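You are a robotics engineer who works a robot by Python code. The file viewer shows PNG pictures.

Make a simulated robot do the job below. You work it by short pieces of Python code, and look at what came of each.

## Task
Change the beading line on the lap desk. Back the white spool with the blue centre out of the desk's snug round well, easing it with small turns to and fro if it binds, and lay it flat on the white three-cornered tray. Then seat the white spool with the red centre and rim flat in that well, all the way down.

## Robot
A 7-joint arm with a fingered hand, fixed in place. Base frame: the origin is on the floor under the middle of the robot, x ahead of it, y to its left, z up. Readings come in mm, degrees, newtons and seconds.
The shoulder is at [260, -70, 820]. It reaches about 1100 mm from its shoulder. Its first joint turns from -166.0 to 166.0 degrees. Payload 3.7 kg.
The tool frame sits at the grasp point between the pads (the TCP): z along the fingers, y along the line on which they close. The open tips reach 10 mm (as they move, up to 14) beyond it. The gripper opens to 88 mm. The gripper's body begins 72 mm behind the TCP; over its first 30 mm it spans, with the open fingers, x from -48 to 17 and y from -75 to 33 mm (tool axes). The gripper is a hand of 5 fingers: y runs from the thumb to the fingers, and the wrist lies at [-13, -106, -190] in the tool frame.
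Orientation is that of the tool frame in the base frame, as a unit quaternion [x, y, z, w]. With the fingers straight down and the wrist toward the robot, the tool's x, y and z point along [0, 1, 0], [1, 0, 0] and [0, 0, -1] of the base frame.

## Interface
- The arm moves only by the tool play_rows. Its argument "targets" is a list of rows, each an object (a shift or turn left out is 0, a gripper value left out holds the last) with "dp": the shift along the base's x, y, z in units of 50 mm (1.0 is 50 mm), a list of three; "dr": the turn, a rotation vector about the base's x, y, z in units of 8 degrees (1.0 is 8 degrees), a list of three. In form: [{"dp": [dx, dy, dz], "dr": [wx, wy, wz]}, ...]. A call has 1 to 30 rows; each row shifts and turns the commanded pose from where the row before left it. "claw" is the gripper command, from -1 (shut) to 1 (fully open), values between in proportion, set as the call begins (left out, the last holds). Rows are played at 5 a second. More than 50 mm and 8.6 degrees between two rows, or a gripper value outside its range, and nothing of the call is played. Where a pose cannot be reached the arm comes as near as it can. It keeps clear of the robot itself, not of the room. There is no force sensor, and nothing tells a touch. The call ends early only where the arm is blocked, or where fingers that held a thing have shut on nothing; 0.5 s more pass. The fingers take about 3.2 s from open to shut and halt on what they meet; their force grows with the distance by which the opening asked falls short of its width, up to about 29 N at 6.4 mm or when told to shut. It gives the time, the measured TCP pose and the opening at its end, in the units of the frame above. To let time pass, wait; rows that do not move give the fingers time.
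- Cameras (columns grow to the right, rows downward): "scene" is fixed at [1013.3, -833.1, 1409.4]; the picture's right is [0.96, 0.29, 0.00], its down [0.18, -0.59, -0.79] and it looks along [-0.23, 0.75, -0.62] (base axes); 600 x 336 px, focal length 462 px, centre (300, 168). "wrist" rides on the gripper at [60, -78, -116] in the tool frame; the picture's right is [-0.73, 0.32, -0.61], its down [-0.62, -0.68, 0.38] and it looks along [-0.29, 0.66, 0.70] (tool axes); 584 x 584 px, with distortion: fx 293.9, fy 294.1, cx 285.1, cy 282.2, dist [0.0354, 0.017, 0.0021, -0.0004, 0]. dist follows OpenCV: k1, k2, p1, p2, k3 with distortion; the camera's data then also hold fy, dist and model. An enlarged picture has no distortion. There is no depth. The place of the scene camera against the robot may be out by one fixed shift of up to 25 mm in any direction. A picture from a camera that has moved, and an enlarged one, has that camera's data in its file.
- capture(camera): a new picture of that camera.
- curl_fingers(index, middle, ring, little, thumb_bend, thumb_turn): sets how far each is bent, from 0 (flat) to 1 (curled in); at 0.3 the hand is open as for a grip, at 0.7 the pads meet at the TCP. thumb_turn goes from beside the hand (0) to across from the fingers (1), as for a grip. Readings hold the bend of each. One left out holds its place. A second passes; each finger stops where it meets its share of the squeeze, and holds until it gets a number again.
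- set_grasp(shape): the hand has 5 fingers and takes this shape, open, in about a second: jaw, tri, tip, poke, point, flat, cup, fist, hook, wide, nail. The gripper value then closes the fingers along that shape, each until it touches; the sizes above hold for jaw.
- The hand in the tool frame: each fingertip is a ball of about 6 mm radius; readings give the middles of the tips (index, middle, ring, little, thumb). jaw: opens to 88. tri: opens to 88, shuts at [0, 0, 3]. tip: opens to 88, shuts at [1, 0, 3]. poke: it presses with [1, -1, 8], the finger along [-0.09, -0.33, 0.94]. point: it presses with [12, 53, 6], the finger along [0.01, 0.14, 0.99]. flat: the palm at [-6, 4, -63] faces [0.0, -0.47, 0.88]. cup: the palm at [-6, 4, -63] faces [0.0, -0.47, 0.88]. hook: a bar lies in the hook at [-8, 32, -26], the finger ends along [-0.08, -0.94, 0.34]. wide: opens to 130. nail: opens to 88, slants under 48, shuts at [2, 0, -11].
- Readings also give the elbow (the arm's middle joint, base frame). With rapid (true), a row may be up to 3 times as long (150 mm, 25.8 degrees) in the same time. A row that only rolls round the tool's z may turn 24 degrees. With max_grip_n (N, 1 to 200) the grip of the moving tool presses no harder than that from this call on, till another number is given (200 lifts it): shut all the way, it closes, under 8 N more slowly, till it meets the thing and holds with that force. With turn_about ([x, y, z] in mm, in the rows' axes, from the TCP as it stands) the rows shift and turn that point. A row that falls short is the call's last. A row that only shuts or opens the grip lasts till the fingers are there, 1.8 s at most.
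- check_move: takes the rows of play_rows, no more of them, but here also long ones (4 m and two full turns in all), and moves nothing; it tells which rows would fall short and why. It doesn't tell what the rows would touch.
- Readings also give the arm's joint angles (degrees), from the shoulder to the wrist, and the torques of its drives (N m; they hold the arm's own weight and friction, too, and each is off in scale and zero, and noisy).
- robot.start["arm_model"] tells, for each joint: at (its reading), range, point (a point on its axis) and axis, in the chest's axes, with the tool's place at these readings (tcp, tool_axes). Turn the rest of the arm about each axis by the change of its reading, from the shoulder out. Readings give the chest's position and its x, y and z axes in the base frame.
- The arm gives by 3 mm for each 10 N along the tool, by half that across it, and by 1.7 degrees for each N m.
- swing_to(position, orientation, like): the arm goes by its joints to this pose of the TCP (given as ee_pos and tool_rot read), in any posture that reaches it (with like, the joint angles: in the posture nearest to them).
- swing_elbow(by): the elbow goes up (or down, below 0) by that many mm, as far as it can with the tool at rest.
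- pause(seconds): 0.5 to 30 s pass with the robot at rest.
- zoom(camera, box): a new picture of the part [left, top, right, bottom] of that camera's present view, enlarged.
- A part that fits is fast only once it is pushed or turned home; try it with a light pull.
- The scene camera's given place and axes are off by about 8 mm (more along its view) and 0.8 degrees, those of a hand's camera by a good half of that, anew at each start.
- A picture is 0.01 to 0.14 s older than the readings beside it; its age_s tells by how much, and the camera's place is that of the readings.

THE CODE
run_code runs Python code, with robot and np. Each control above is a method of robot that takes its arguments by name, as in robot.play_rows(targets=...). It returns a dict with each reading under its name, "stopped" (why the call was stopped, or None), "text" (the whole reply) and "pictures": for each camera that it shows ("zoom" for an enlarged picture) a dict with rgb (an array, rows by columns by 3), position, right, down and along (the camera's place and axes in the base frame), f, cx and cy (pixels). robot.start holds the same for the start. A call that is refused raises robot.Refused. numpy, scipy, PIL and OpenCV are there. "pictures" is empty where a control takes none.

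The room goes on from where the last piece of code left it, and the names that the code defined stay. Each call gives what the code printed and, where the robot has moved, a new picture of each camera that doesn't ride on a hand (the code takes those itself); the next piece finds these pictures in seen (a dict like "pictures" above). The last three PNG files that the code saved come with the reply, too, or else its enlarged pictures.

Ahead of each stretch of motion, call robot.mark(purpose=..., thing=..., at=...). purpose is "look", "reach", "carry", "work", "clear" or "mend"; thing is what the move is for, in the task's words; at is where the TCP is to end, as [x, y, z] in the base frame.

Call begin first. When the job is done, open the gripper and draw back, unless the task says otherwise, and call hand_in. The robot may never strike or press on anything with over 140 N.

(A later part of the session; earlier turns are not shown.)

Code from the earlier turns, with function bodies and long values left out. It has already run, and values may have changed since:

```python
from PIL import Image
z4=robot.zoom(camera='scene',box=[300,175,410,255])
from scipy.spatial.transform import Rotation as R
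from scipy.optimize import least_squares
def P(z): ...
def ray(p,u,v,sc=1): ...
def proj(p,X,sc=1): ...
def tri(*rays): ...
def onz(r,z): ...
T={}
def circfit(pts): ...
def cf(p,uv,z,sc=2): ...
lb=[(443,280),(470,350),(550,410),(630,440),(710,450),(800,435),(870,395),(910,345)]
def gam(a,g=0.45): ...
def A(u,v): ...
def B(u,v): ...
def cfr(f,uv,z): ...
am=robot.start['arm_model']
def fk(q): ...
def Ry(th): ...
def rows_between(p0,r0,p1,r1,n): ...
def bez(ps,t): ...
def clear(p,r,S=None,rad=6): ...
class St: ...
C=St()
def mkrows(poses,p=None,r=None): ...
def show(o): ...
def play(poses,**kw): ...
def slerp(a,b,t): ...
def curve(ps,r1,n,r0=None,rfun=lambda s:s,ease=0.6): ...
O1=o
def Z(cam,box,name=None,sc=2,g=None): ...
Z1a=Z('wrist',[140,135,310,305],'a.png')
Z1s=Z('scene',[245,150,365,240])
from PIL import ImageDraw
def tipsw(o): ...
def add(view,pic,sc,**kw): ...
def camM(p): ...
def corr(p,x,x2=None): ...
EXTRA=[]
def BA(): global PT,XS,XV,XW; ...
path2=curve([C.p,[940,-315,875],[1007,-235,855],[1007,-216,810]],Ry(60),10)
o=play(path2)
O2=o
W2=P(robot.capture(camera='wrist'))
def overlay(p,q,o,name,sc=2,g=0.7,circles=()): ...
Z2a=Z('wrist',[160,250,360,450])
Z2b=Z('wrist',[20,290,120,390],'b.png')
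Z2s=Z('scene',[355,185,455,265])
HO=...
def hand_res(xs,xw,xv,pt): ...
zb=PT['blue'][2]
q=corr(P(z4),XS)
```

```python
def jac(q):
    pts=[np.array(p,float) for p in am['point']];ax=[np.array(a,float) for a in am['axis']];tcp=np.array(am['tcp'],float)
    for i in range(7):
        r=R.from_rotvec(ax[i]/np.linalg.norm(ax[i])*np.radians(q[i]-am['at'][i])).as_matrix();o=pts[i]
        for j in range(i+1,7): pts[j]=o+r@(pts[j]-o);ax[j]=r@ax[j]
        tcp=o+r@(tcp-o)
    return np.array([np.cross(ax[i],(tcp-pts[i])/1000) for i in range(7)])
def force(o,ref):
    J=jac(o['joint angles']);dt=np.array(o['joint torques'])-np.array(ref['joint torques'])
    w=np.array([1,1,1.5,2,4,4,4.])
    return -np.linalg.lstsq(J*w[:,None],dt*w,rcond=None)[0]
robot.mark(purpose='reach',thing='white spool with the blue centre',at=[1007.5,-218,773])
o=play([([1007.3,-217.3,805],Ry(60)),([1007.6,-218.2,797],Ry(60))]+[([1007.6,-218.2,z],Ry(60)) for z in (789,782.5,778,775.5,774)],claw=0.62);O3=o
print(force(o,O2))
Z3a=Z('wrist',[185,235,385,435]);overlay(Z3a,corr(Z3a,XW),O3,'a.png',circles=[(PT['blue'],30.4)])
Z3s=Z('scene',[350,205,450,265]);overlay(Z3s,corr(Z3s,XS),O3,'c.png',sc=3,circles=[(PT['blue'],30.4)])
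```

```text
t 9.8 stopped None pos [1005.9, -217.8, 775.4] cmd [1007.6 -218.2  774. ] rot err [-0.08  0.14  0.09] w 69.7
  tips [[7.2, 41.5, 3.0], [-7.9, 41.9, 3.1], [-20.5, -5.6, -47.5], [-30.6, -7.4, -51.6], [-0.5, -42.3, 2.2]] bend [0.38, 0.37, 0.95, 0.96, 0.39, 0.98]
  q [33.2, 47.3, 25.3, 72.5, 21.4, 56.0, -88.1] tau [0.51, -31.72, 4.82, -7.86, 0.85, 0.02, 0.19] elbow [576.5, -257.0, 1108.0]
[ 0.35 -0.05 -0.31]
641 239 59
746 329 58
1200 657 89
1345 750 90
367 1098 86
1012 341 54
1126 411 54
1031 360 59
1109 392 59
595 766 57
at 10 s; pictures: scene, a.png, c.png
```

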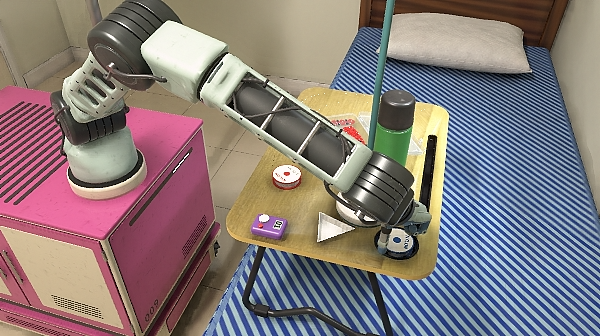

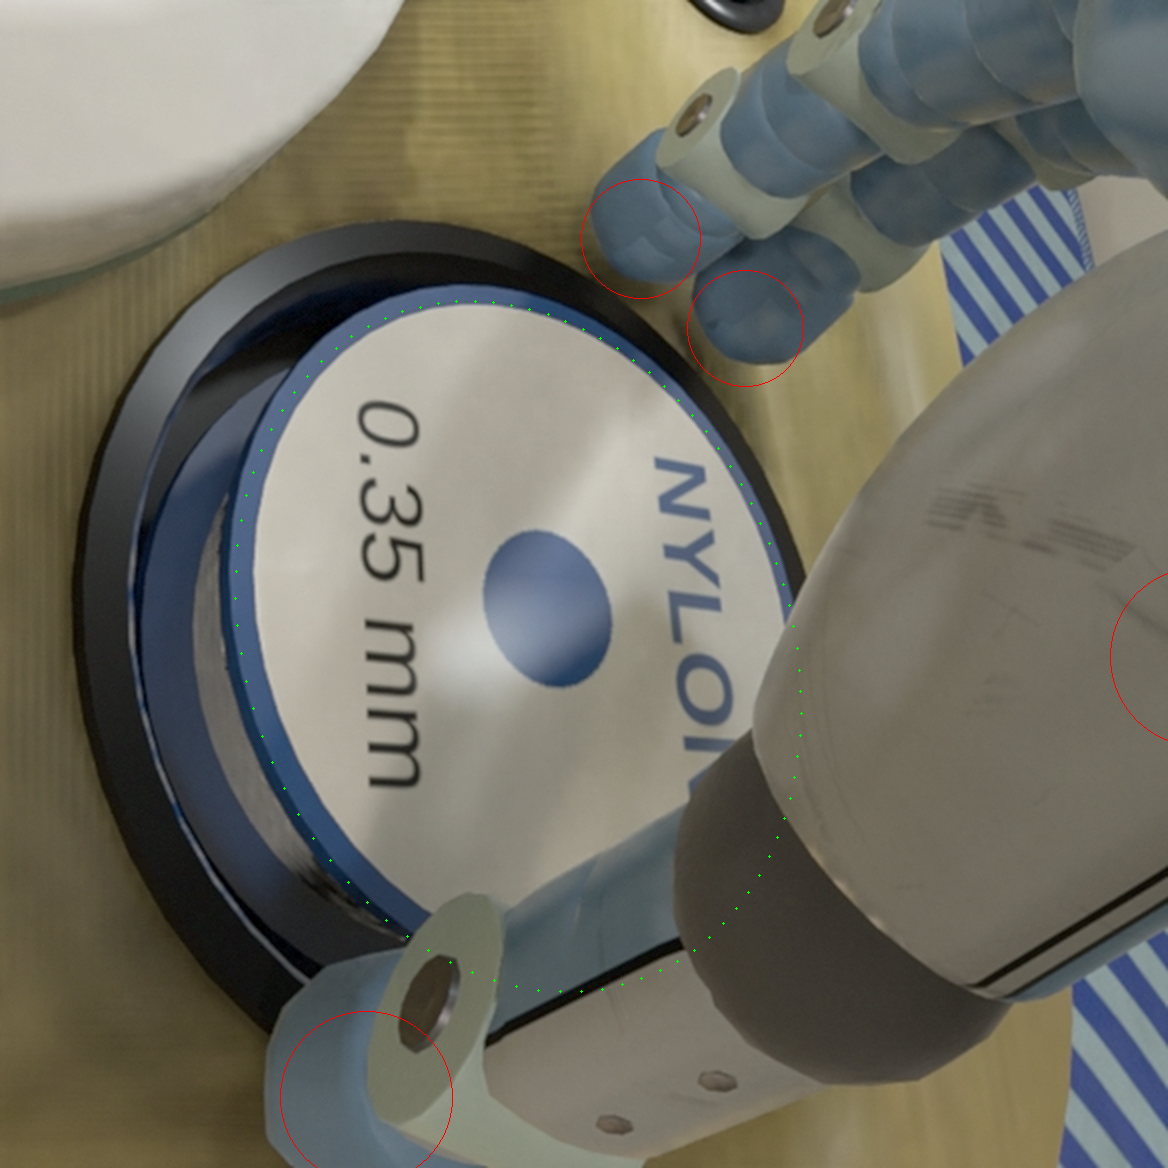

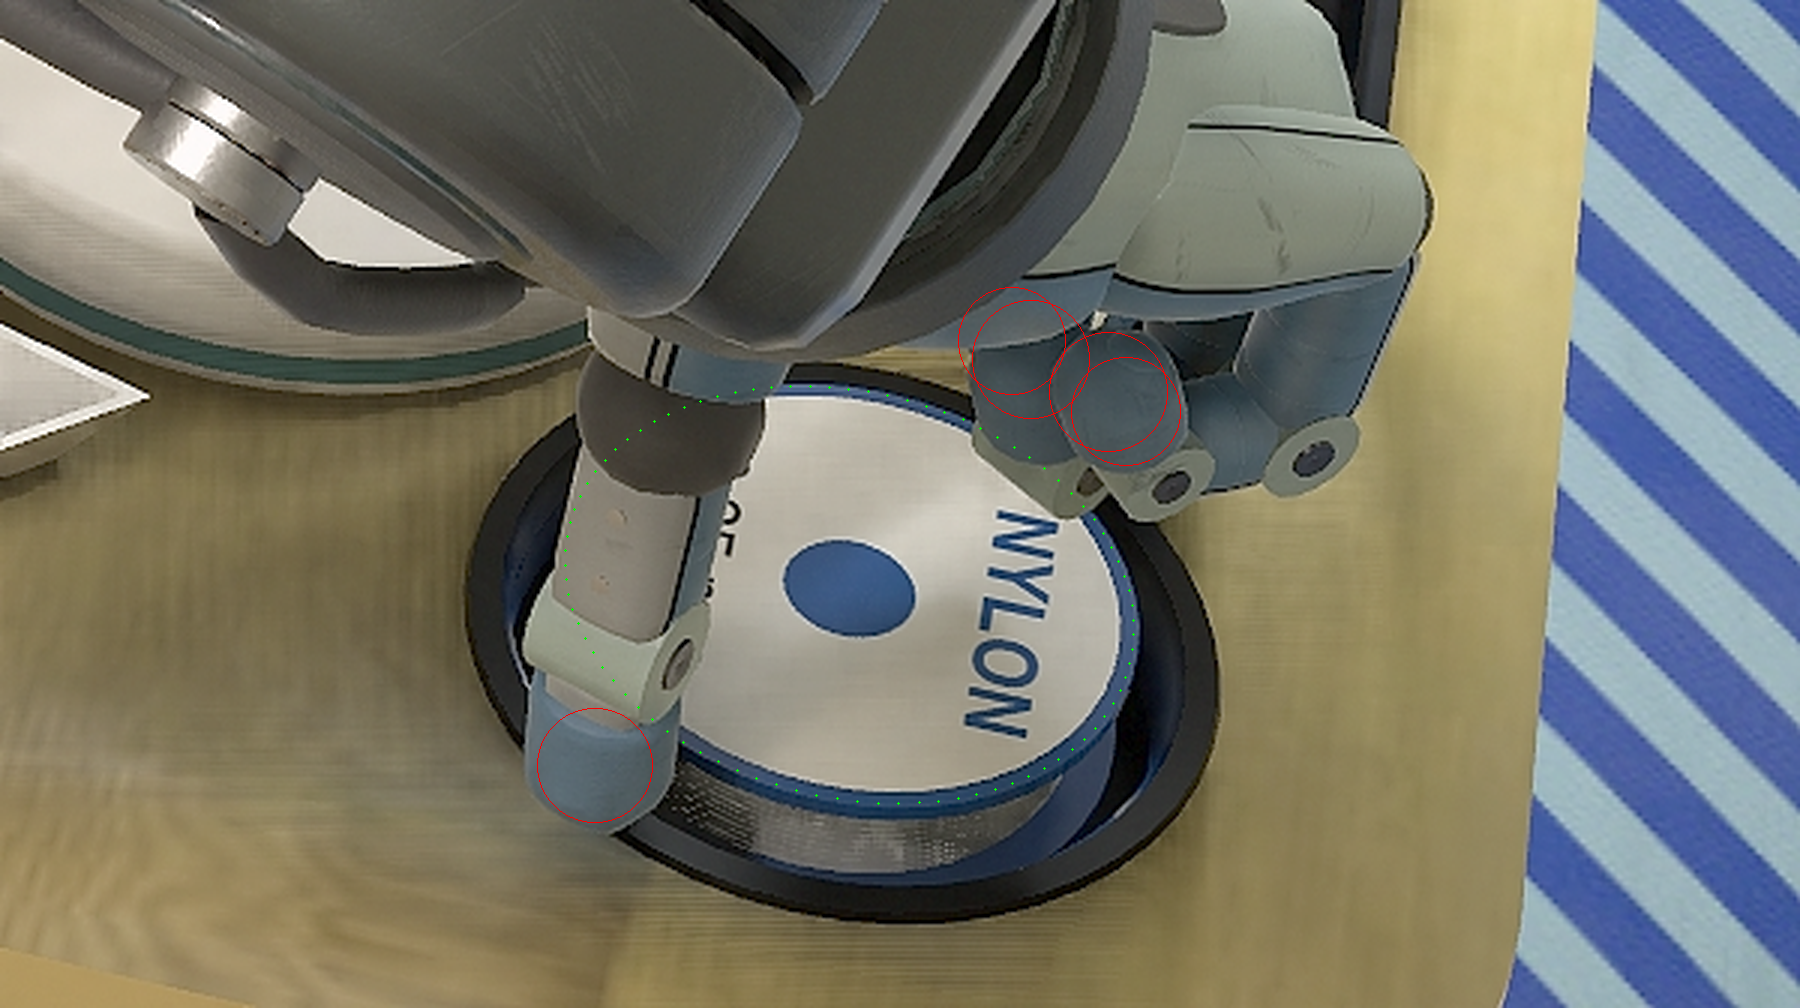

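```python
o=play([([1008,-218.2,772],Ry(60)),([1008.2,-218.2,770.5],Ry(60))]);O4=o
print(force(o,O3))
Z4a=Z('wrist',[185,235,385,435]);overlay(Z4a,corr(Z4a,XW),O4,'a.png',circles=[(PT['blue'],30.4)])
```

```text
t 10.7 stopped None pos [1007.8, -218.5, 770.8] cmd [1008.2 -218.2  770.5] rot err [-0.08  0.14  0.09] w 69.7
  tips [[7.2, 41.5, 3.0], [-7.9, 41.9, 3.1], [-20.5, -5.6, -47.5], [-30.6, -7.4, -51.6], [-0.5, -42.3, 2.2]] bend [0.38, 0.37, 0.95, 0.96, 0.39, 0.98]
  q [33.2, 47.6, 25.3, 72.3, 21.4, 55.9, -88.2] tau [0.91, -32.41, 4.86, -7.75, 0.86, 0.04, 0.17] elbow [578.2, -258.7, 1104.6]
[ 0.51  0.15 -0.53]
637 247 59
742 336 58
1194 665 89
1338 758 90
363 1106 86
at 11 s; pictures: scene, a.png
```

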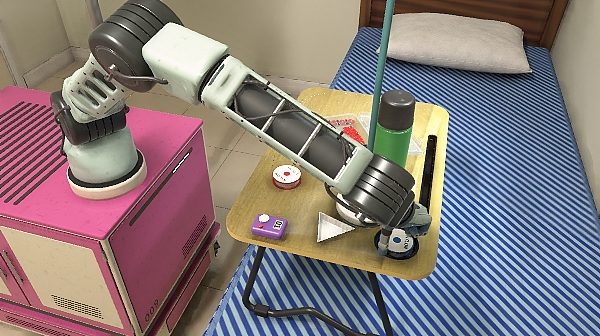

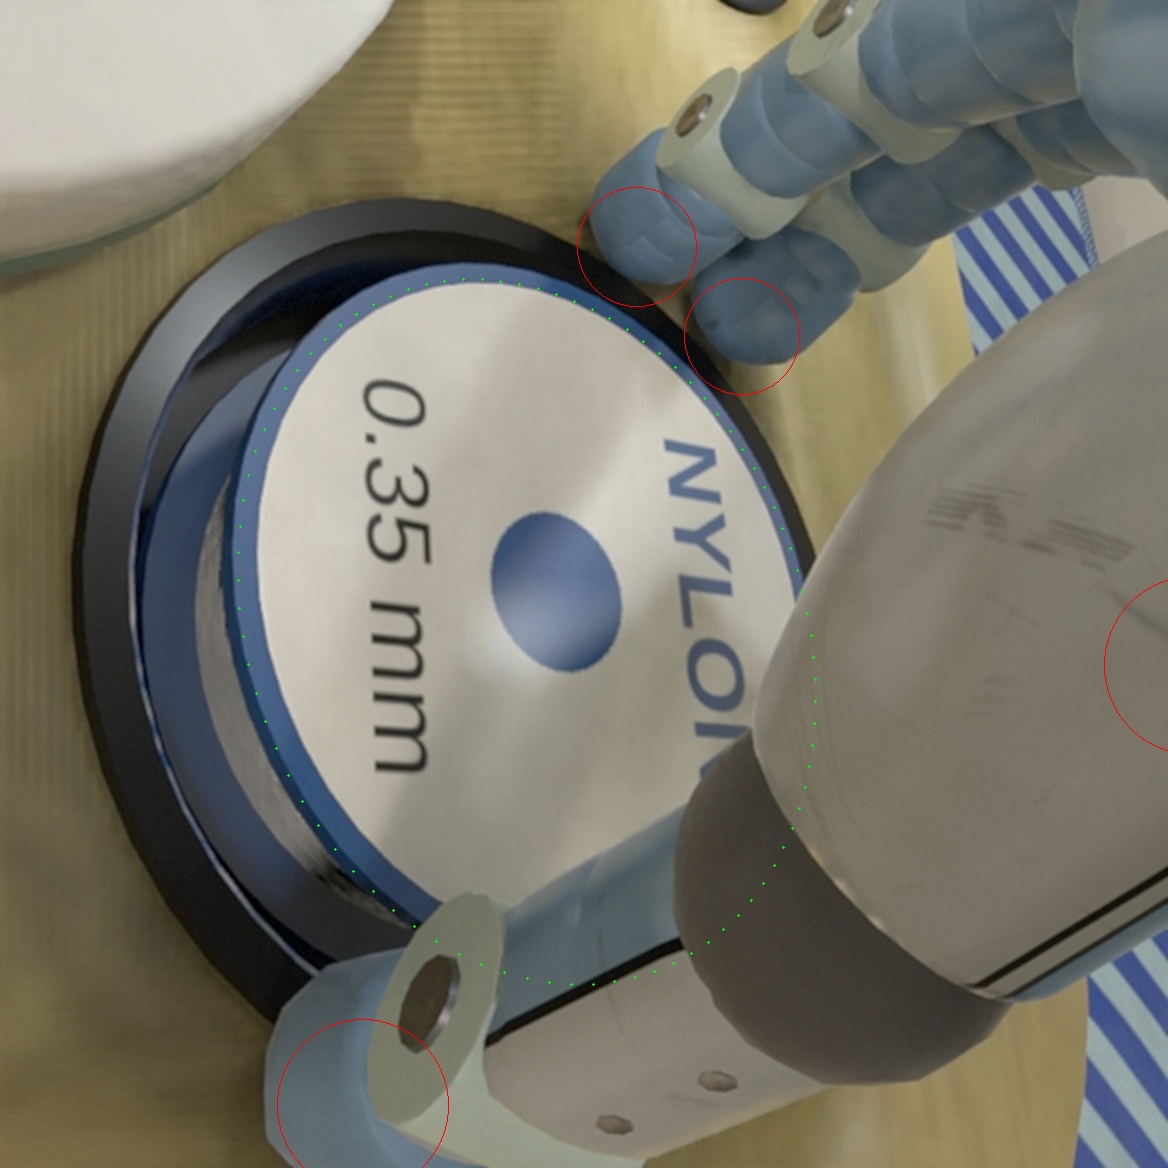

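```python
o=play([([1008,-218.2,769],Ry(60)),([1008,-218.2,768],Ry(60))]);O5=o
print(force(o,O4))
Z5a=Z('wrist',[185,235,385,435]);overlay(Z5a,corr(Z5a,XW),O5,'a.png',circles=[(PT['blue'],30.4)])
Z5s=Z('scene',[350,205,450,265]);overlay(Z5s,corr(Z5s,XS),O5,'c.png',sc=2)
```

```text
t 11.6 stopped None pos [1008.7, -217.3, 770.0] cmd [1008.  -218.2  768. ] rot err [ 0.08 -0.14  0.2 ] w 69.6
  tips [[7.2, 41.5, 3.0], [-7.9, 41.9, 3.1], [-20.5, -5.6, -47.5], [-30.6, -7.4, -51.6], [-0.5, -42.3, 2.2]] bend [0.38, 0.37, 0.95, 0.96, 0.39, 0.98]
  q [33.3, 47.6, 25.4, 72.7, 21.5, 55.4, -88.5] tau [0.38, -29.76, 4.38, -6.75, 0.46, 0.05, 0.2] elbow [580.7, -259.6, 1106.1]
[-0.27 -0.17  3.35]
653 232 59
757 322 58
1215 644 89
1359 736 90
385 1083 86
687 250 36
763 297 36
699 266 39
751 288 39
411 536 38
at 12 s; pictures: scene, a.png, c.png
```

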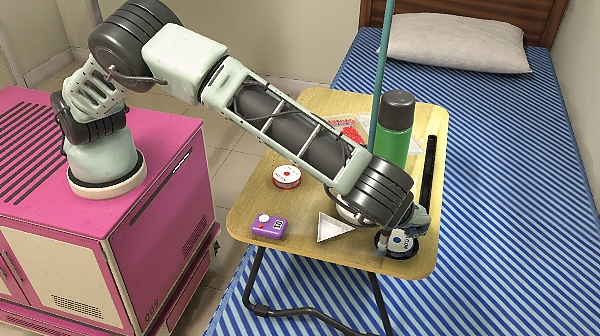

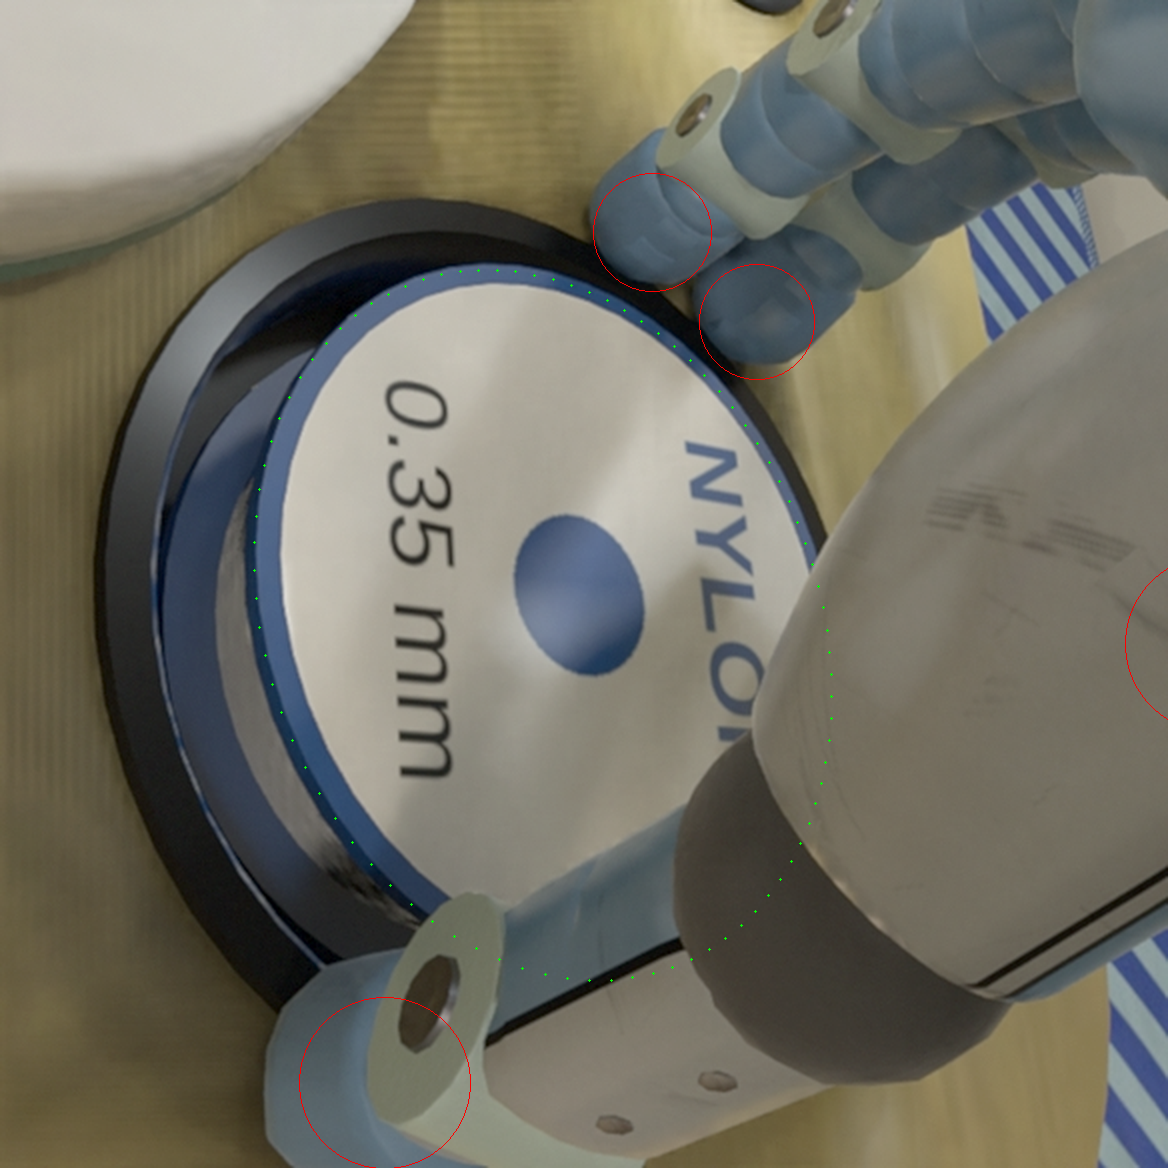

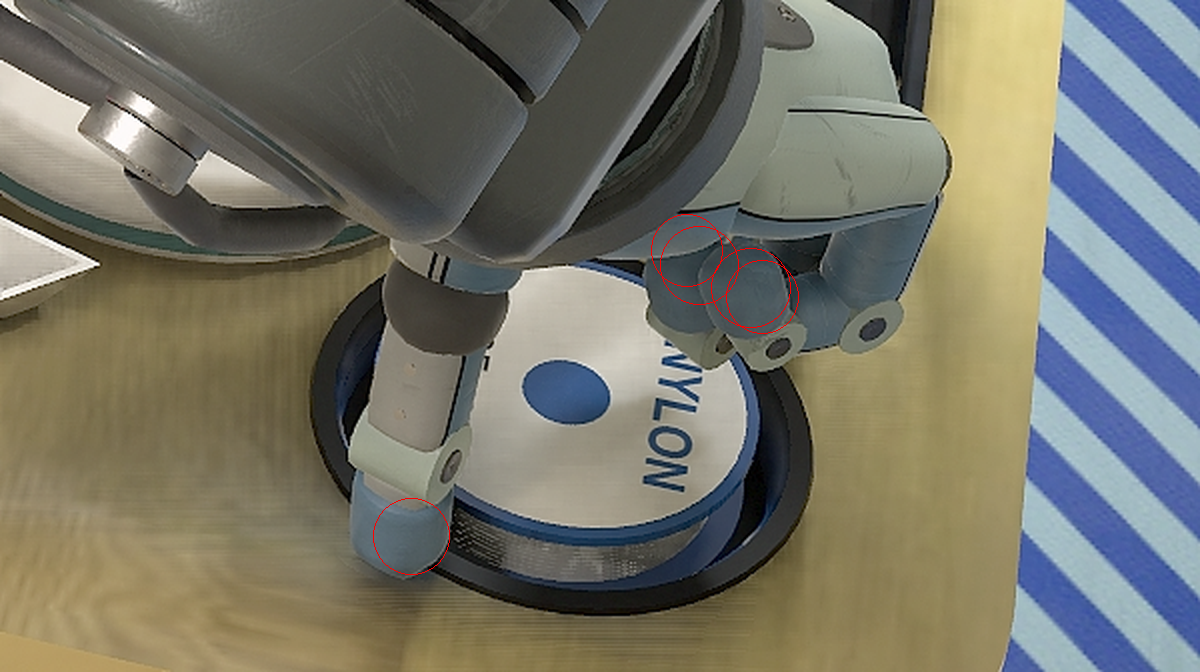

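```python
o=play([(C.p,C.r)],claw=-1);O6=o
print(force(o,O4))
Z6a=Z('wrist',[185,235,385,435]);overlay(Z6a,corr(Z6a,XW),O6,'a.png')
Z6s=Z('scene',[350,205,450,265]);overlay(Z6s,corr(Z6s,XS),None,'c.png',sc=2)
```

```text
t 13.1 stopped None pos [1008.9, -217.3, 769.8] cmd [1008.  -218.2  768. ] rot err [-0.03 -0.11  0.2 ] w 47.1
  tips [[7.8, 33.7, 3.0], [-6.9, 34.1, 4.0], [-21.4, -6.0, -50.1], [-30.1, -6.6, -54.4], [-0.6, -31.9, 2.4]] bend [0.44, 0.44, 0.98, 0.99, 0.54, 0.99]
  q [33.3, 47.7, 25.4, 72.6, 21.5, 55.5, -88.4] tau [0.32, -29.75, 4.12, -7.18, 0.39, 0.06, 0.28] elbow [580.7, -259.6, 1106.1]
[-0.32  0.25  3.  ]
625 282 61
725 373 59
1256 647 90
1394 713 91
442 947 81
at 13 s; pictures: scene, a.png, c.png
```

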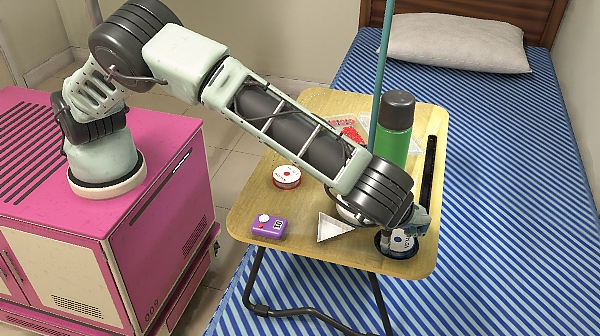

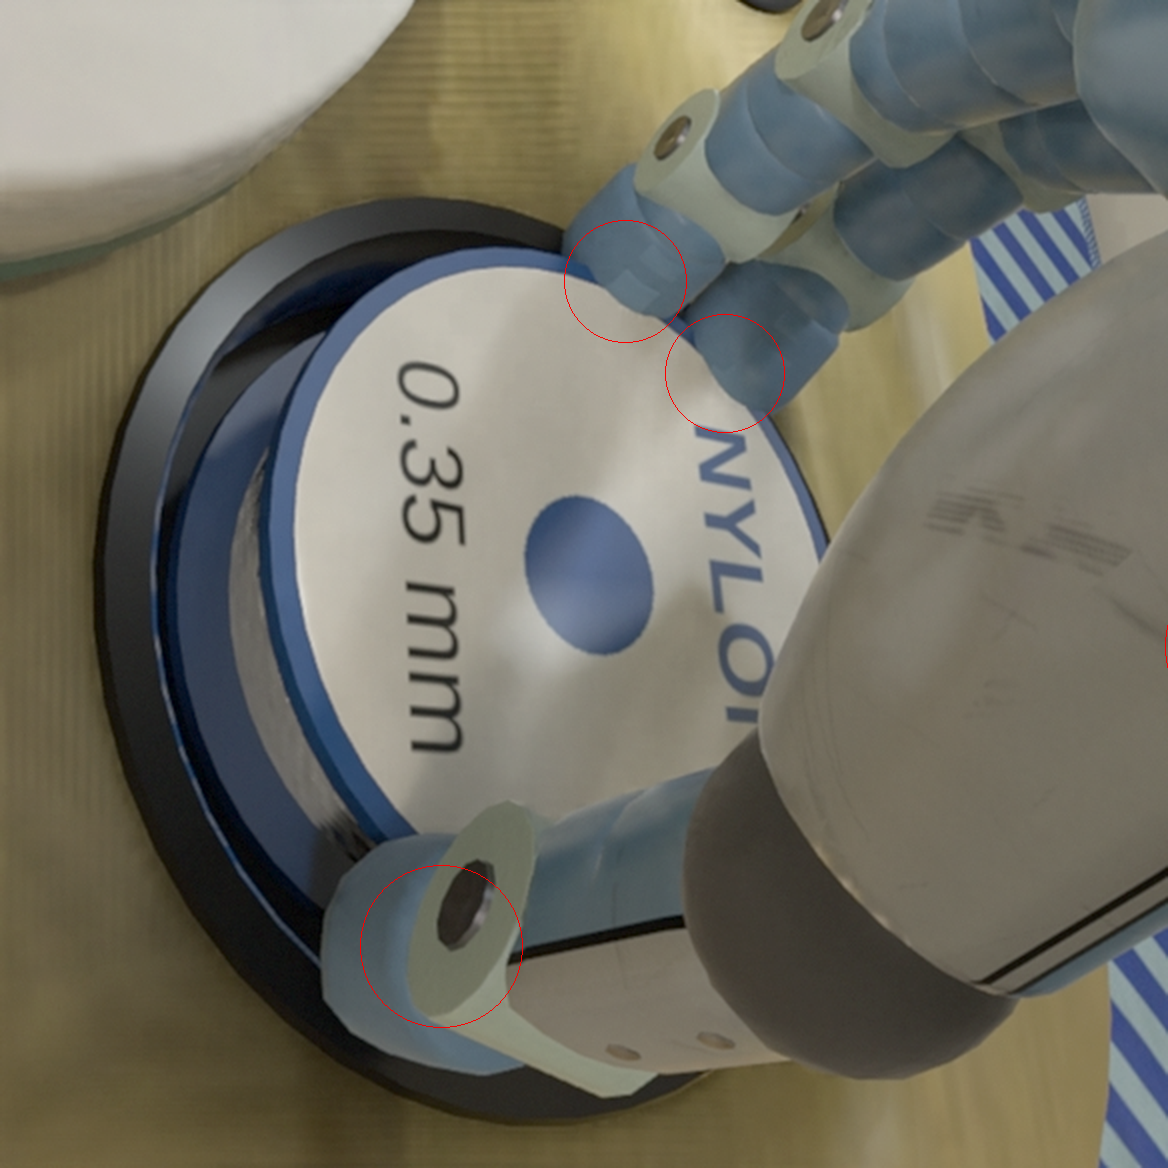

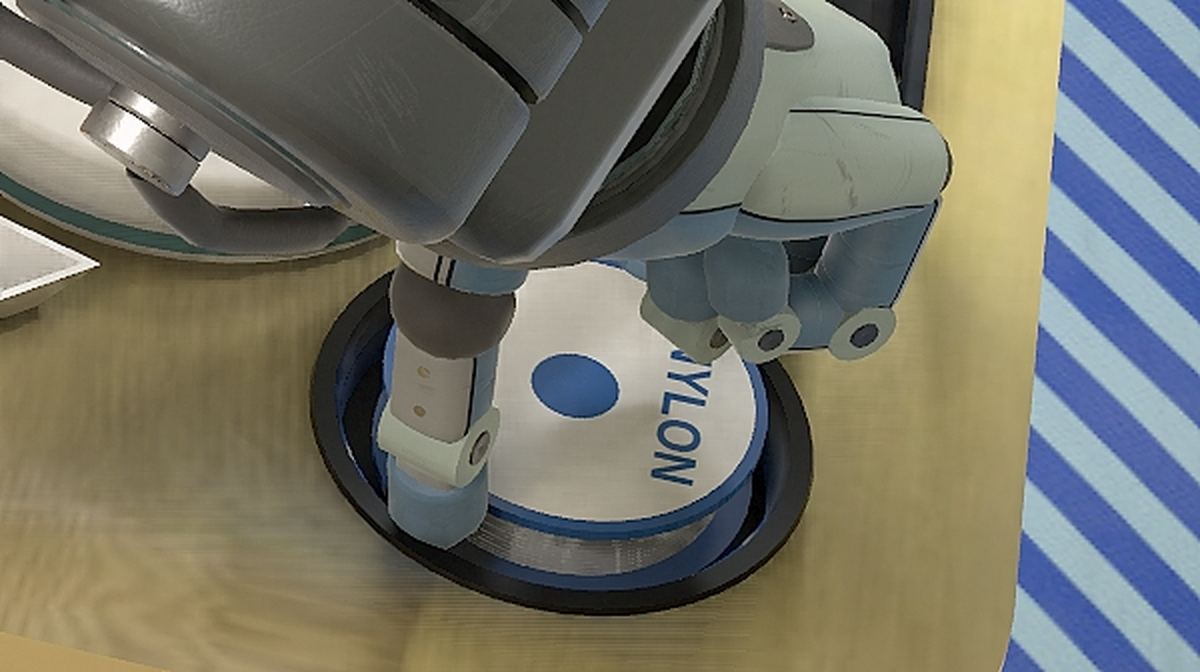

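```python
robot.mark(purpose='work',thing='back the white spool with the blue centre out of the well',at=[1008,-218,800])
o=play([([1007.8,-218.6,z],Ry(60)) for z in (769.5,771.5,773.5,775.5)]);O7=o
print(force(o,O4))
Z7a=Z('wrist',[185,235,385,435]);overlay(Z7a,corr(Z7a,XW),None,'a.png')
Z7s=Z('scene',[350,205,450,265]);overlay(Z7s,corr(Z7s,XS),None,'c.png',sc=2)
```

```text
t 14.5 stopped None pos [1008.5, -217.1, 776.7] cmd [1007.8 -218.6  775.5] rot err [0.03 0.11 0.23] w 45.2
  tips [[7.8, 33.7, 3.0], [-6.9, 34.1, 4.0], [-22.4, -4.1, -55.6], [-31.3, -4.6, -59.8], [-0.8, -32.5, 3.2]] bend [0.45, 0.45, 1.0, 1.0, 0.55, 0.99]
  q [33.2, 47.3, 25.3, 72.2, 21.3, 56.2, -87.9] tau [0.31, -31.64, 4.56, -8.19, 0.75, 0.11, 0.26] elbow [575.0, -256.3, 1106.8]
[-0.26  0.17  0.23]
at 15 s; pictures: scene, a.png, c.png
```

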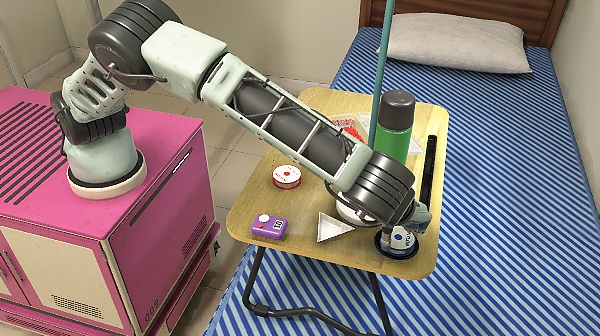

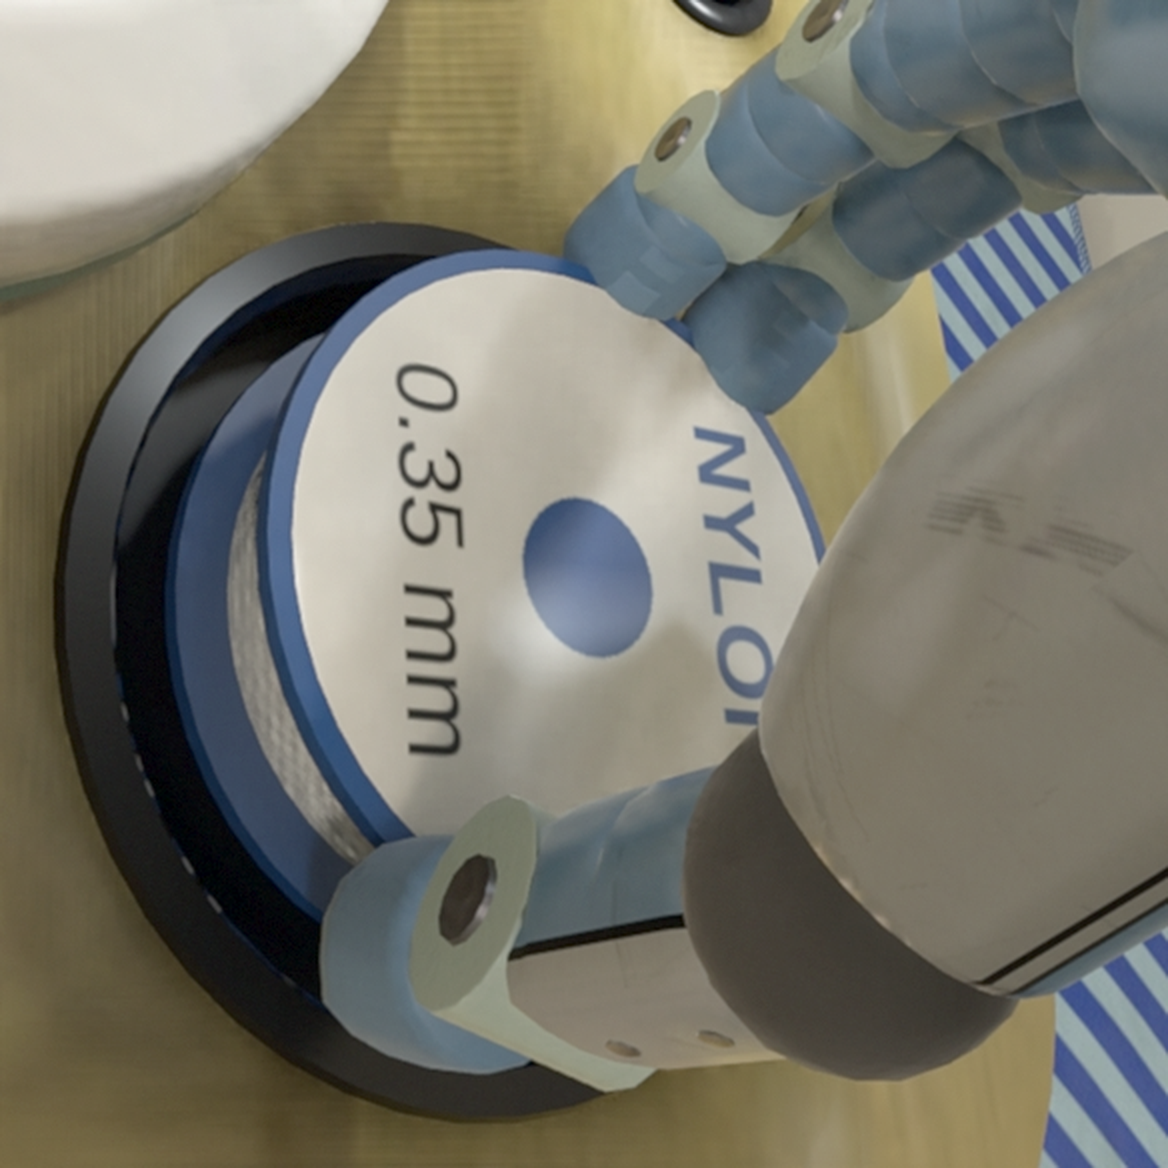

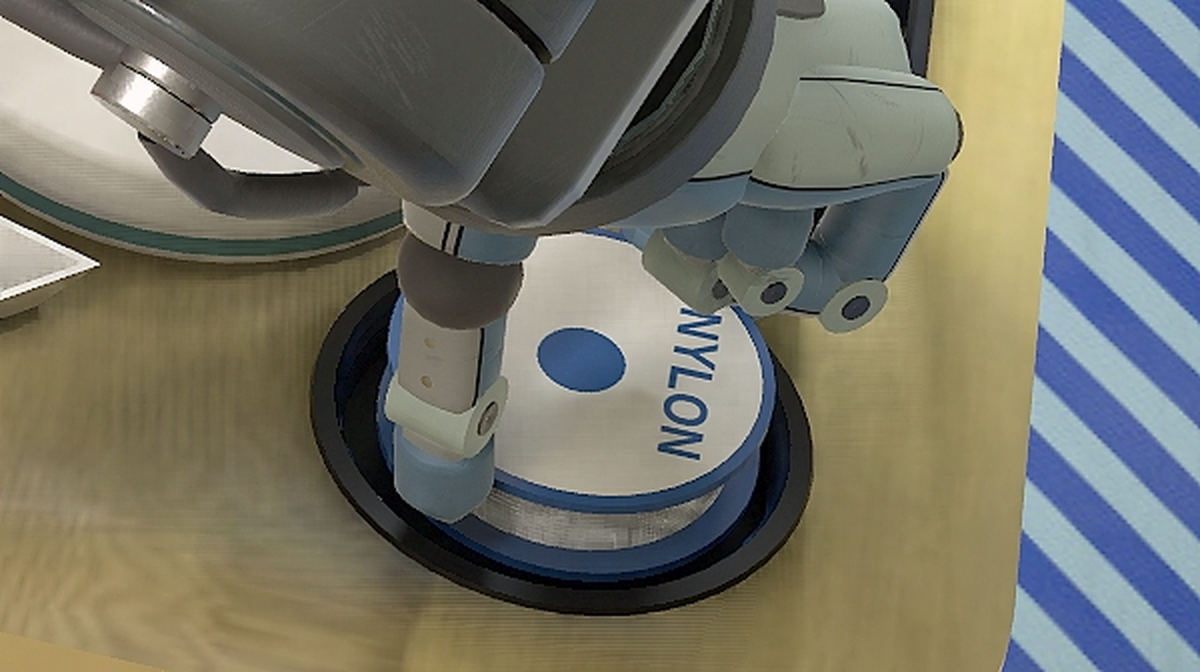

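```python
add('w3',Z3a,2,blue=(548,608.5));add('w4',Z4a,2,blue=(557,591.5));add('w5',Z5a,2,blue=(580,595));BA()
TC=(PT['trayA']+PT['trayB']+PT['trayC'])/3;STEM=PT['stembase'][:2].copy();LB=np.array([934.7,-145.]);print(TC)
up=[([1007.8,-218.6,z],Ry(60)) for z in (779,784,791)]
car=curve([[1007.8,-218.6,791],[1007.8,-222,835],[950,-290,830],[885,-232,835],[TC[0]-1,TC[1]-1,800]],Ry(0),15,r0=Ry(60),ease=0.35,rfun=lambda s:s)
for p,r in car: print(p,clear(p,r),round(np.linalg.norm(p[:2]-LB)-55.5-30.4,1))
rows=mkrows(up+car);print(max(np.linalg.norm(r['dr']) for r in rows));c=robot.check_move(targets=rows);print(c['text'])
if c['text'].startswith('every') and min(clear(p,r).min() for p,r in car)>20:
    robot.mark(purpose='carry',thing='white spool with the blue centre to the white three-cornered tray',at=[float(TC[0]),float(TC[1]),790])
    o=play(up+car);O8=o
    W8=P(robot.capture(camera='wrist'))
    Z8a=Z('wrist',[160,220,400,460]);overlay(Z8a,corr(Z8a,XW),None,'a.png')
    Z8s=Z('scene',[290,190,390,250]);overlay(Z8s,corr(Z8s,XS),None,'c.png',sc=2,g=1)
```

```text
cost 27.29752328890917 n 57
xs [-7.64  4.91 21.28 -0.12  0.29  0.02] [3.32 3.57 3.33 0.26 0.24 0.21]
xw [-1.66  3.52  1.96  0.47 -0.02  0.06] [0.92 0.8  1.52 0.1  0.13 0.16]
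{'w0': array([-0.02,  0.04,  0.09,  0.03, -0.03,  0.  ]), 'w1': array([ 0.13, -0.  , -0.08, -0.02, -0.01, -0.01]), 'w2': array([-0.16,  0.39,  0.13,  0.04, -0.  ,  0.05]), 'w3': array([ 0.11, -0.33, -0.03, -0.03, -0.01, -0.02]), 'w4': array([ 0.15, -0.41, -0.02, -0.03, -0.01, -0.03]), 'w5': array([-0.25,  0.28, -0.1 ,  0.02,  0.03,  0.02])}
blue [1007.54 -217.33  769.08] [0.97 1.02 1.44]
lampbtn [ 905.34 -134.04  797.46] [0.84 1.16 1.55]
needle [718.03 -80.13 762.28] [2.14 1.58 2.25]
red [ 761.56 -105.69  779.96] [0.87 0.87 1.45]
stembase [ 935.15 -173.99  813.7 ] [1.42 1.49 1.86]
trayA [ 854.57 -189.55  772.63] [0.84 0.91 1.34]
trayB [ 930.31 -214.28  772.58] [0.85 0.93 1.35]
trayC [ 871.01 -267.34  772.6 ] [0.87 0.92 1.34]
[ 885.3  -223.72  772.6 ]
[1007.14 -219.89  798.22] [59.38 45.86 78.49] 18.3
[1004.81 -222.8   805.32] [59.06 45.22 77.86] 18.8
[1000.3  -227.33  811.96] [58.19 46.36 78.35] 19.4
[ 993.25 -233.07  817.73] [56.76 49.15 79.88] 19.9
[ 983.56 -239.23  822.36] [54.74 53.38 82.32] 20.2
[ 971.41 -244.8   825.7 ] [52.13 58.73 85.46] 20.4
[ 957.35 -248.71  827.66] [48.87 64.79 89.  ] 20.3
[ 942.37 -250.16  828.23] [44.99 71.1  92.6 ] 19.5
[ 927.72 -248.95  827.45] [40.69 77.22 95.98] 18.3
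[ 914.52 -245.54  825.42] [36.32 82.79 98.96] 16.6
[ 903.53 -240.8   822.26] [ 32.24  87.52 101.43] 14.8
[ 895.04 -235.66  818.09] [ 28.79  91.2  103.26] 13.1
[ 889.06 -230.87  812.94] [ 26.19  93.58 104.32] 11.3
[ 885.52 -227.06  806.86] [ 24.72  94.36 104.39] 9.8
[ 884.3  -224.72  800.  ] [ 24.73  93.19 103.31] 8.4
0.6737234099312611
every row is in reach
fingertips at the last pose, as now bent (base frame): [[918.0, -216.0, 797.0], [918.0, -231.0, 797.0], [880.0, -245.0, 855.0], [880.0, -255.0, 860.0], [851.0, -224.0, 798.0]]
t 18.5 stopped None pos [884.7, -223.3, 799.6] cmd [ 884.3  -224.72  800.  ] rot err [0.24 0.08 0.24] w 44.4
  tips [[7.8, 33.7, 3.0], [-8.3, 34.2, 2.8], [-22.4, -4.1, -55.6], [-31.3, -4.6, -59.8], [1.4, -33.4, 2.8]] bend [0.45, 0.45, 1.0, 1.0, 0.55, 0.99]
  q [25.5, 21.7, 9.4, 110.9, 31.8, 14.2, -46.6] tau [-0.01, -22.21, 0.93, -7.9, 0.27, -0.18, 0.28] elbow [452.4, -154.7, 1237.9]
at 19 s; pictures: scene, a.png, c.png
```

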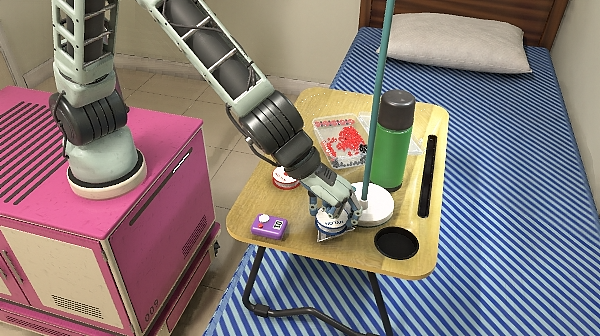

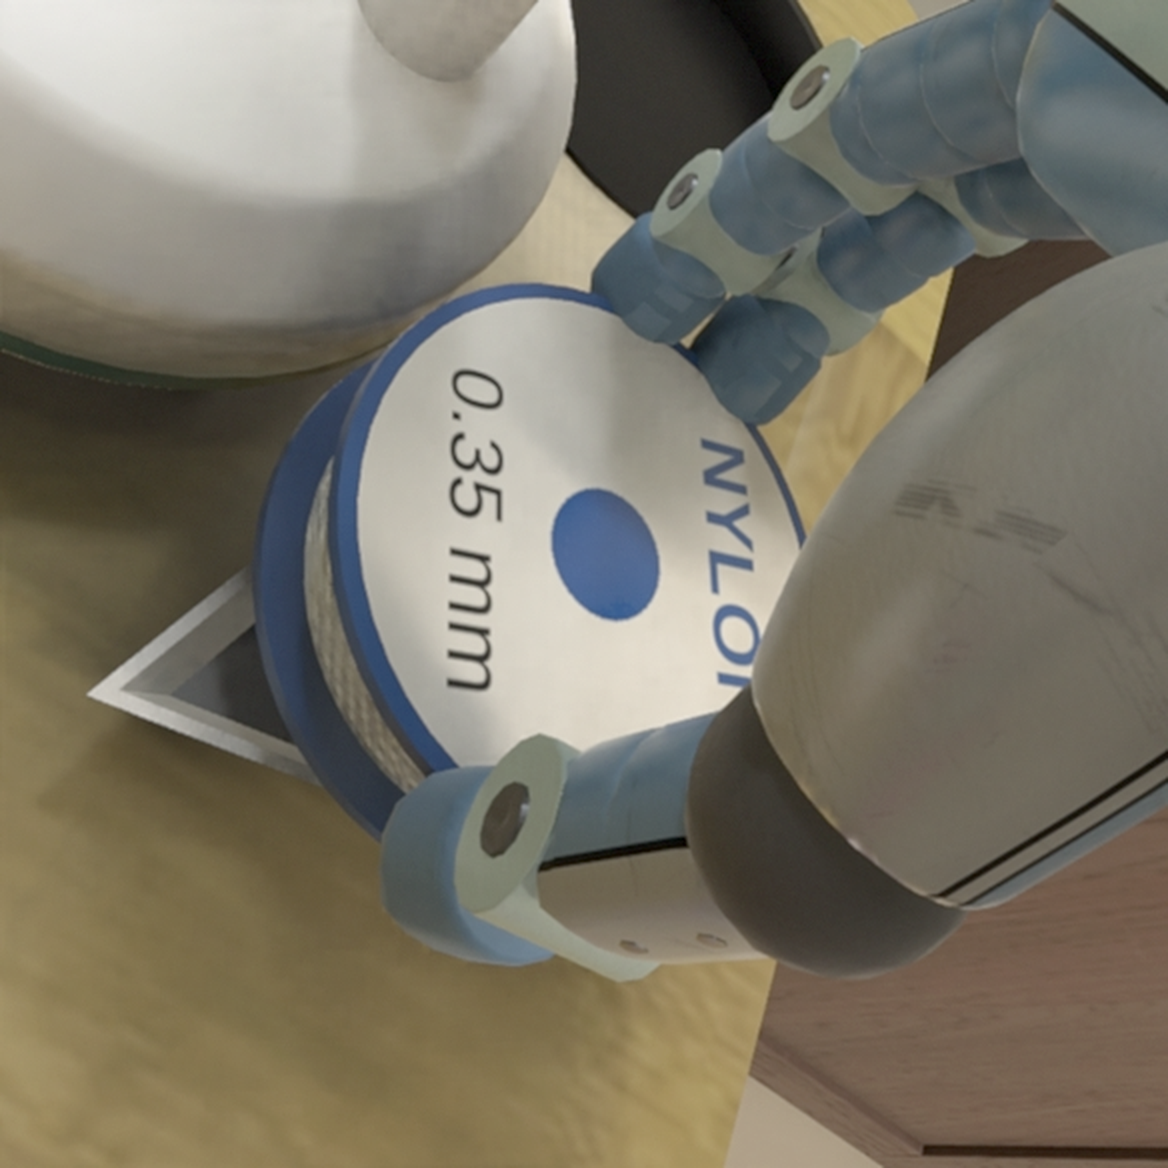

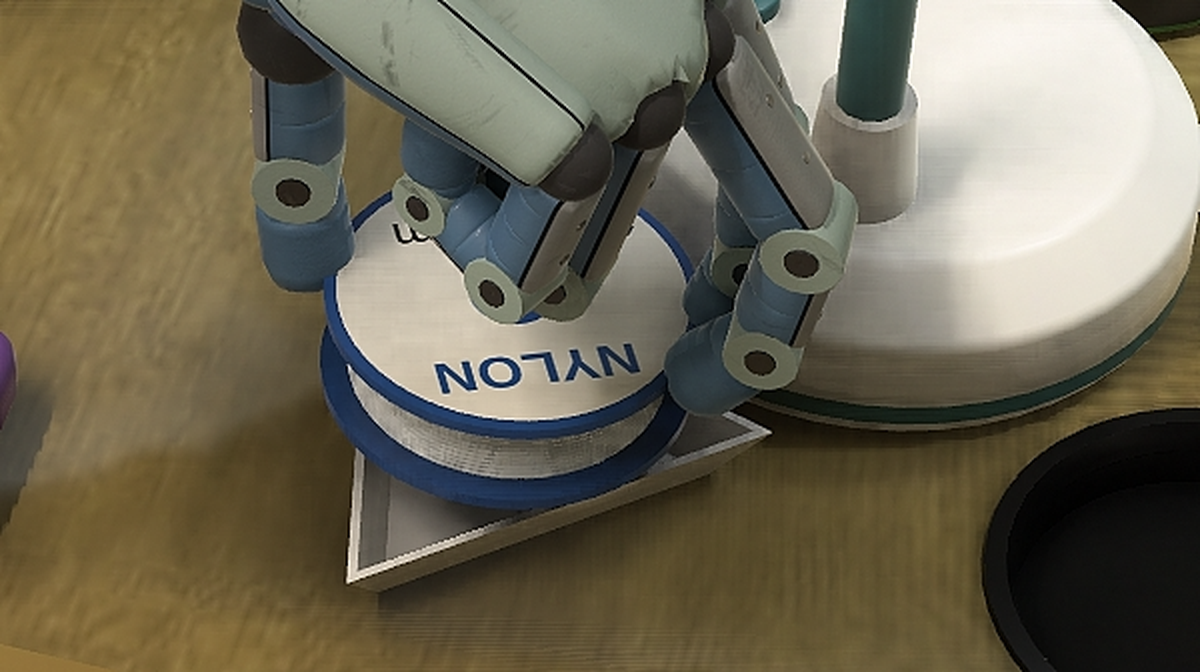

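```python
add('w8',Z8a,2,trayA=(86,694));BA()
TC=(PT['trayA']+PT['trayB']+PT['trayC'])/3;print('tray',TC)
def fitspool(obs,c0,rl=28.85,rf=30.5,h=16.0):
    # obs: (q, sc, kind, pts)
    def res(x):
        c=x[:3];n=R.from_rotvec([x[3],x[4],0]).apply([0,0,1.]);r=[]
        for q,sc,kind,pts in obs:
            cc=c-n*(h if kind=='low' else 0)
            for u,v in pts:
                o,d=ray(q,u,v,sc);X=o+d*((cc-o)@n)/(d@n)
                if kind=='ctr': r+=list((X-cc)[:2]*2)
                else: r.append(np.linalg.norm(X-cc)-(rl if kind=='label' else rf))
        return r
    s=least_squares(res,np.r_[c0,0,0]);print('spool top',s.x[:3],'tilt',np.degrees(s.x[3:]),'rms',np.sqrt(np.mean(s.fun**2)));return s.x
qs=corr(Z8s,XS);qw=corr(Z8a,XW,XV['w8'])
x=fitspool([(qw,2,'ctr',[(606.5,554)]),(qw,2,'label',[(357,510),(540,297),(450,760),(790,520)]),(qw,2,'low',[(263,570),(320,410)]),
 (qs,2,'label',[(336,287),(520,421),(660,377),(640,221),(390,205)]),(qs,2,'low',[(320,355),(510,499)])],[885,-224,797])
Z8w=Z('scene',[367,220,427,265]);overlay(Z8w,corr(Z8w,XS),None,'c.png',sc=2,g=0.45)
Image.fromarray(W8['rgb']).resize((1168,1168),Image.LANCZOS).save('w1.png')
```

```text
cost 27.378805820751424 n 59
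xs [-7.41  4.97 21.33 -0.12  0.27  0.02] [3.09 3.56 3.3  0.26 0.21 0.2 ]
xw [-1.79  3.4   1.93  0.46 -0.02  0.05] [0.8  0.63 1.17 0.1  0.12 0.16]
{'w0': array([-0.02,  0.04,  0.09,  0.03, -0.03,  0.  ]), 'w1': array([ 0.11, -0.01, -0.08, -0.02, -0.01, -0.01]), 'w2': array([-0.16,  0.39,  0.13,  0.04, -0.  ,  0.05]), 'w3': array([ 0.11, -0.34, -0.03, -0.03, -0.01, -0.02]), 'w4': array([ 0.15, -0.41, -0.03, -0.03, -0.01, -0.03]), 'w5': array([-0.26,  0.28, -0.11,  0.02,  0.03,  0.02]), 'w8': array([ 0.04,  0.03,  0.01,  0.  , -0.  ,  0.  ])}
blue [1007.42 -217.23  769.05] [0.75 0.6  1.28]
lampbtn [ 905.2  -133.96  797.43] [0.6  0.89 1.41]
needle [717.87 -80.11 762.29] [2.01 1.48 2.15]
red [ 761.43 -105.65  779.93] [0.67 0.67 1.32]
stembase [ 935.02 -173.9   813.66] [1.29 1.28 1.74]
trayA [ 854.42 -189.49  772.61] [0.53 0.57 1.15]
trayB [ 930.17 -214.2   772.56] [0.57 0.54 1.16]
trayC [ 870.88 -267.26  772.58] [0.6  0.59 1.16]
tray [ 885.16 -223.65  772.59]
spool top [ 886.13 -221.81  798.95] tilt [-0.88  0.71] rms 0.23383469199972085
at 19 s; pictures: c.png, w1.png
```

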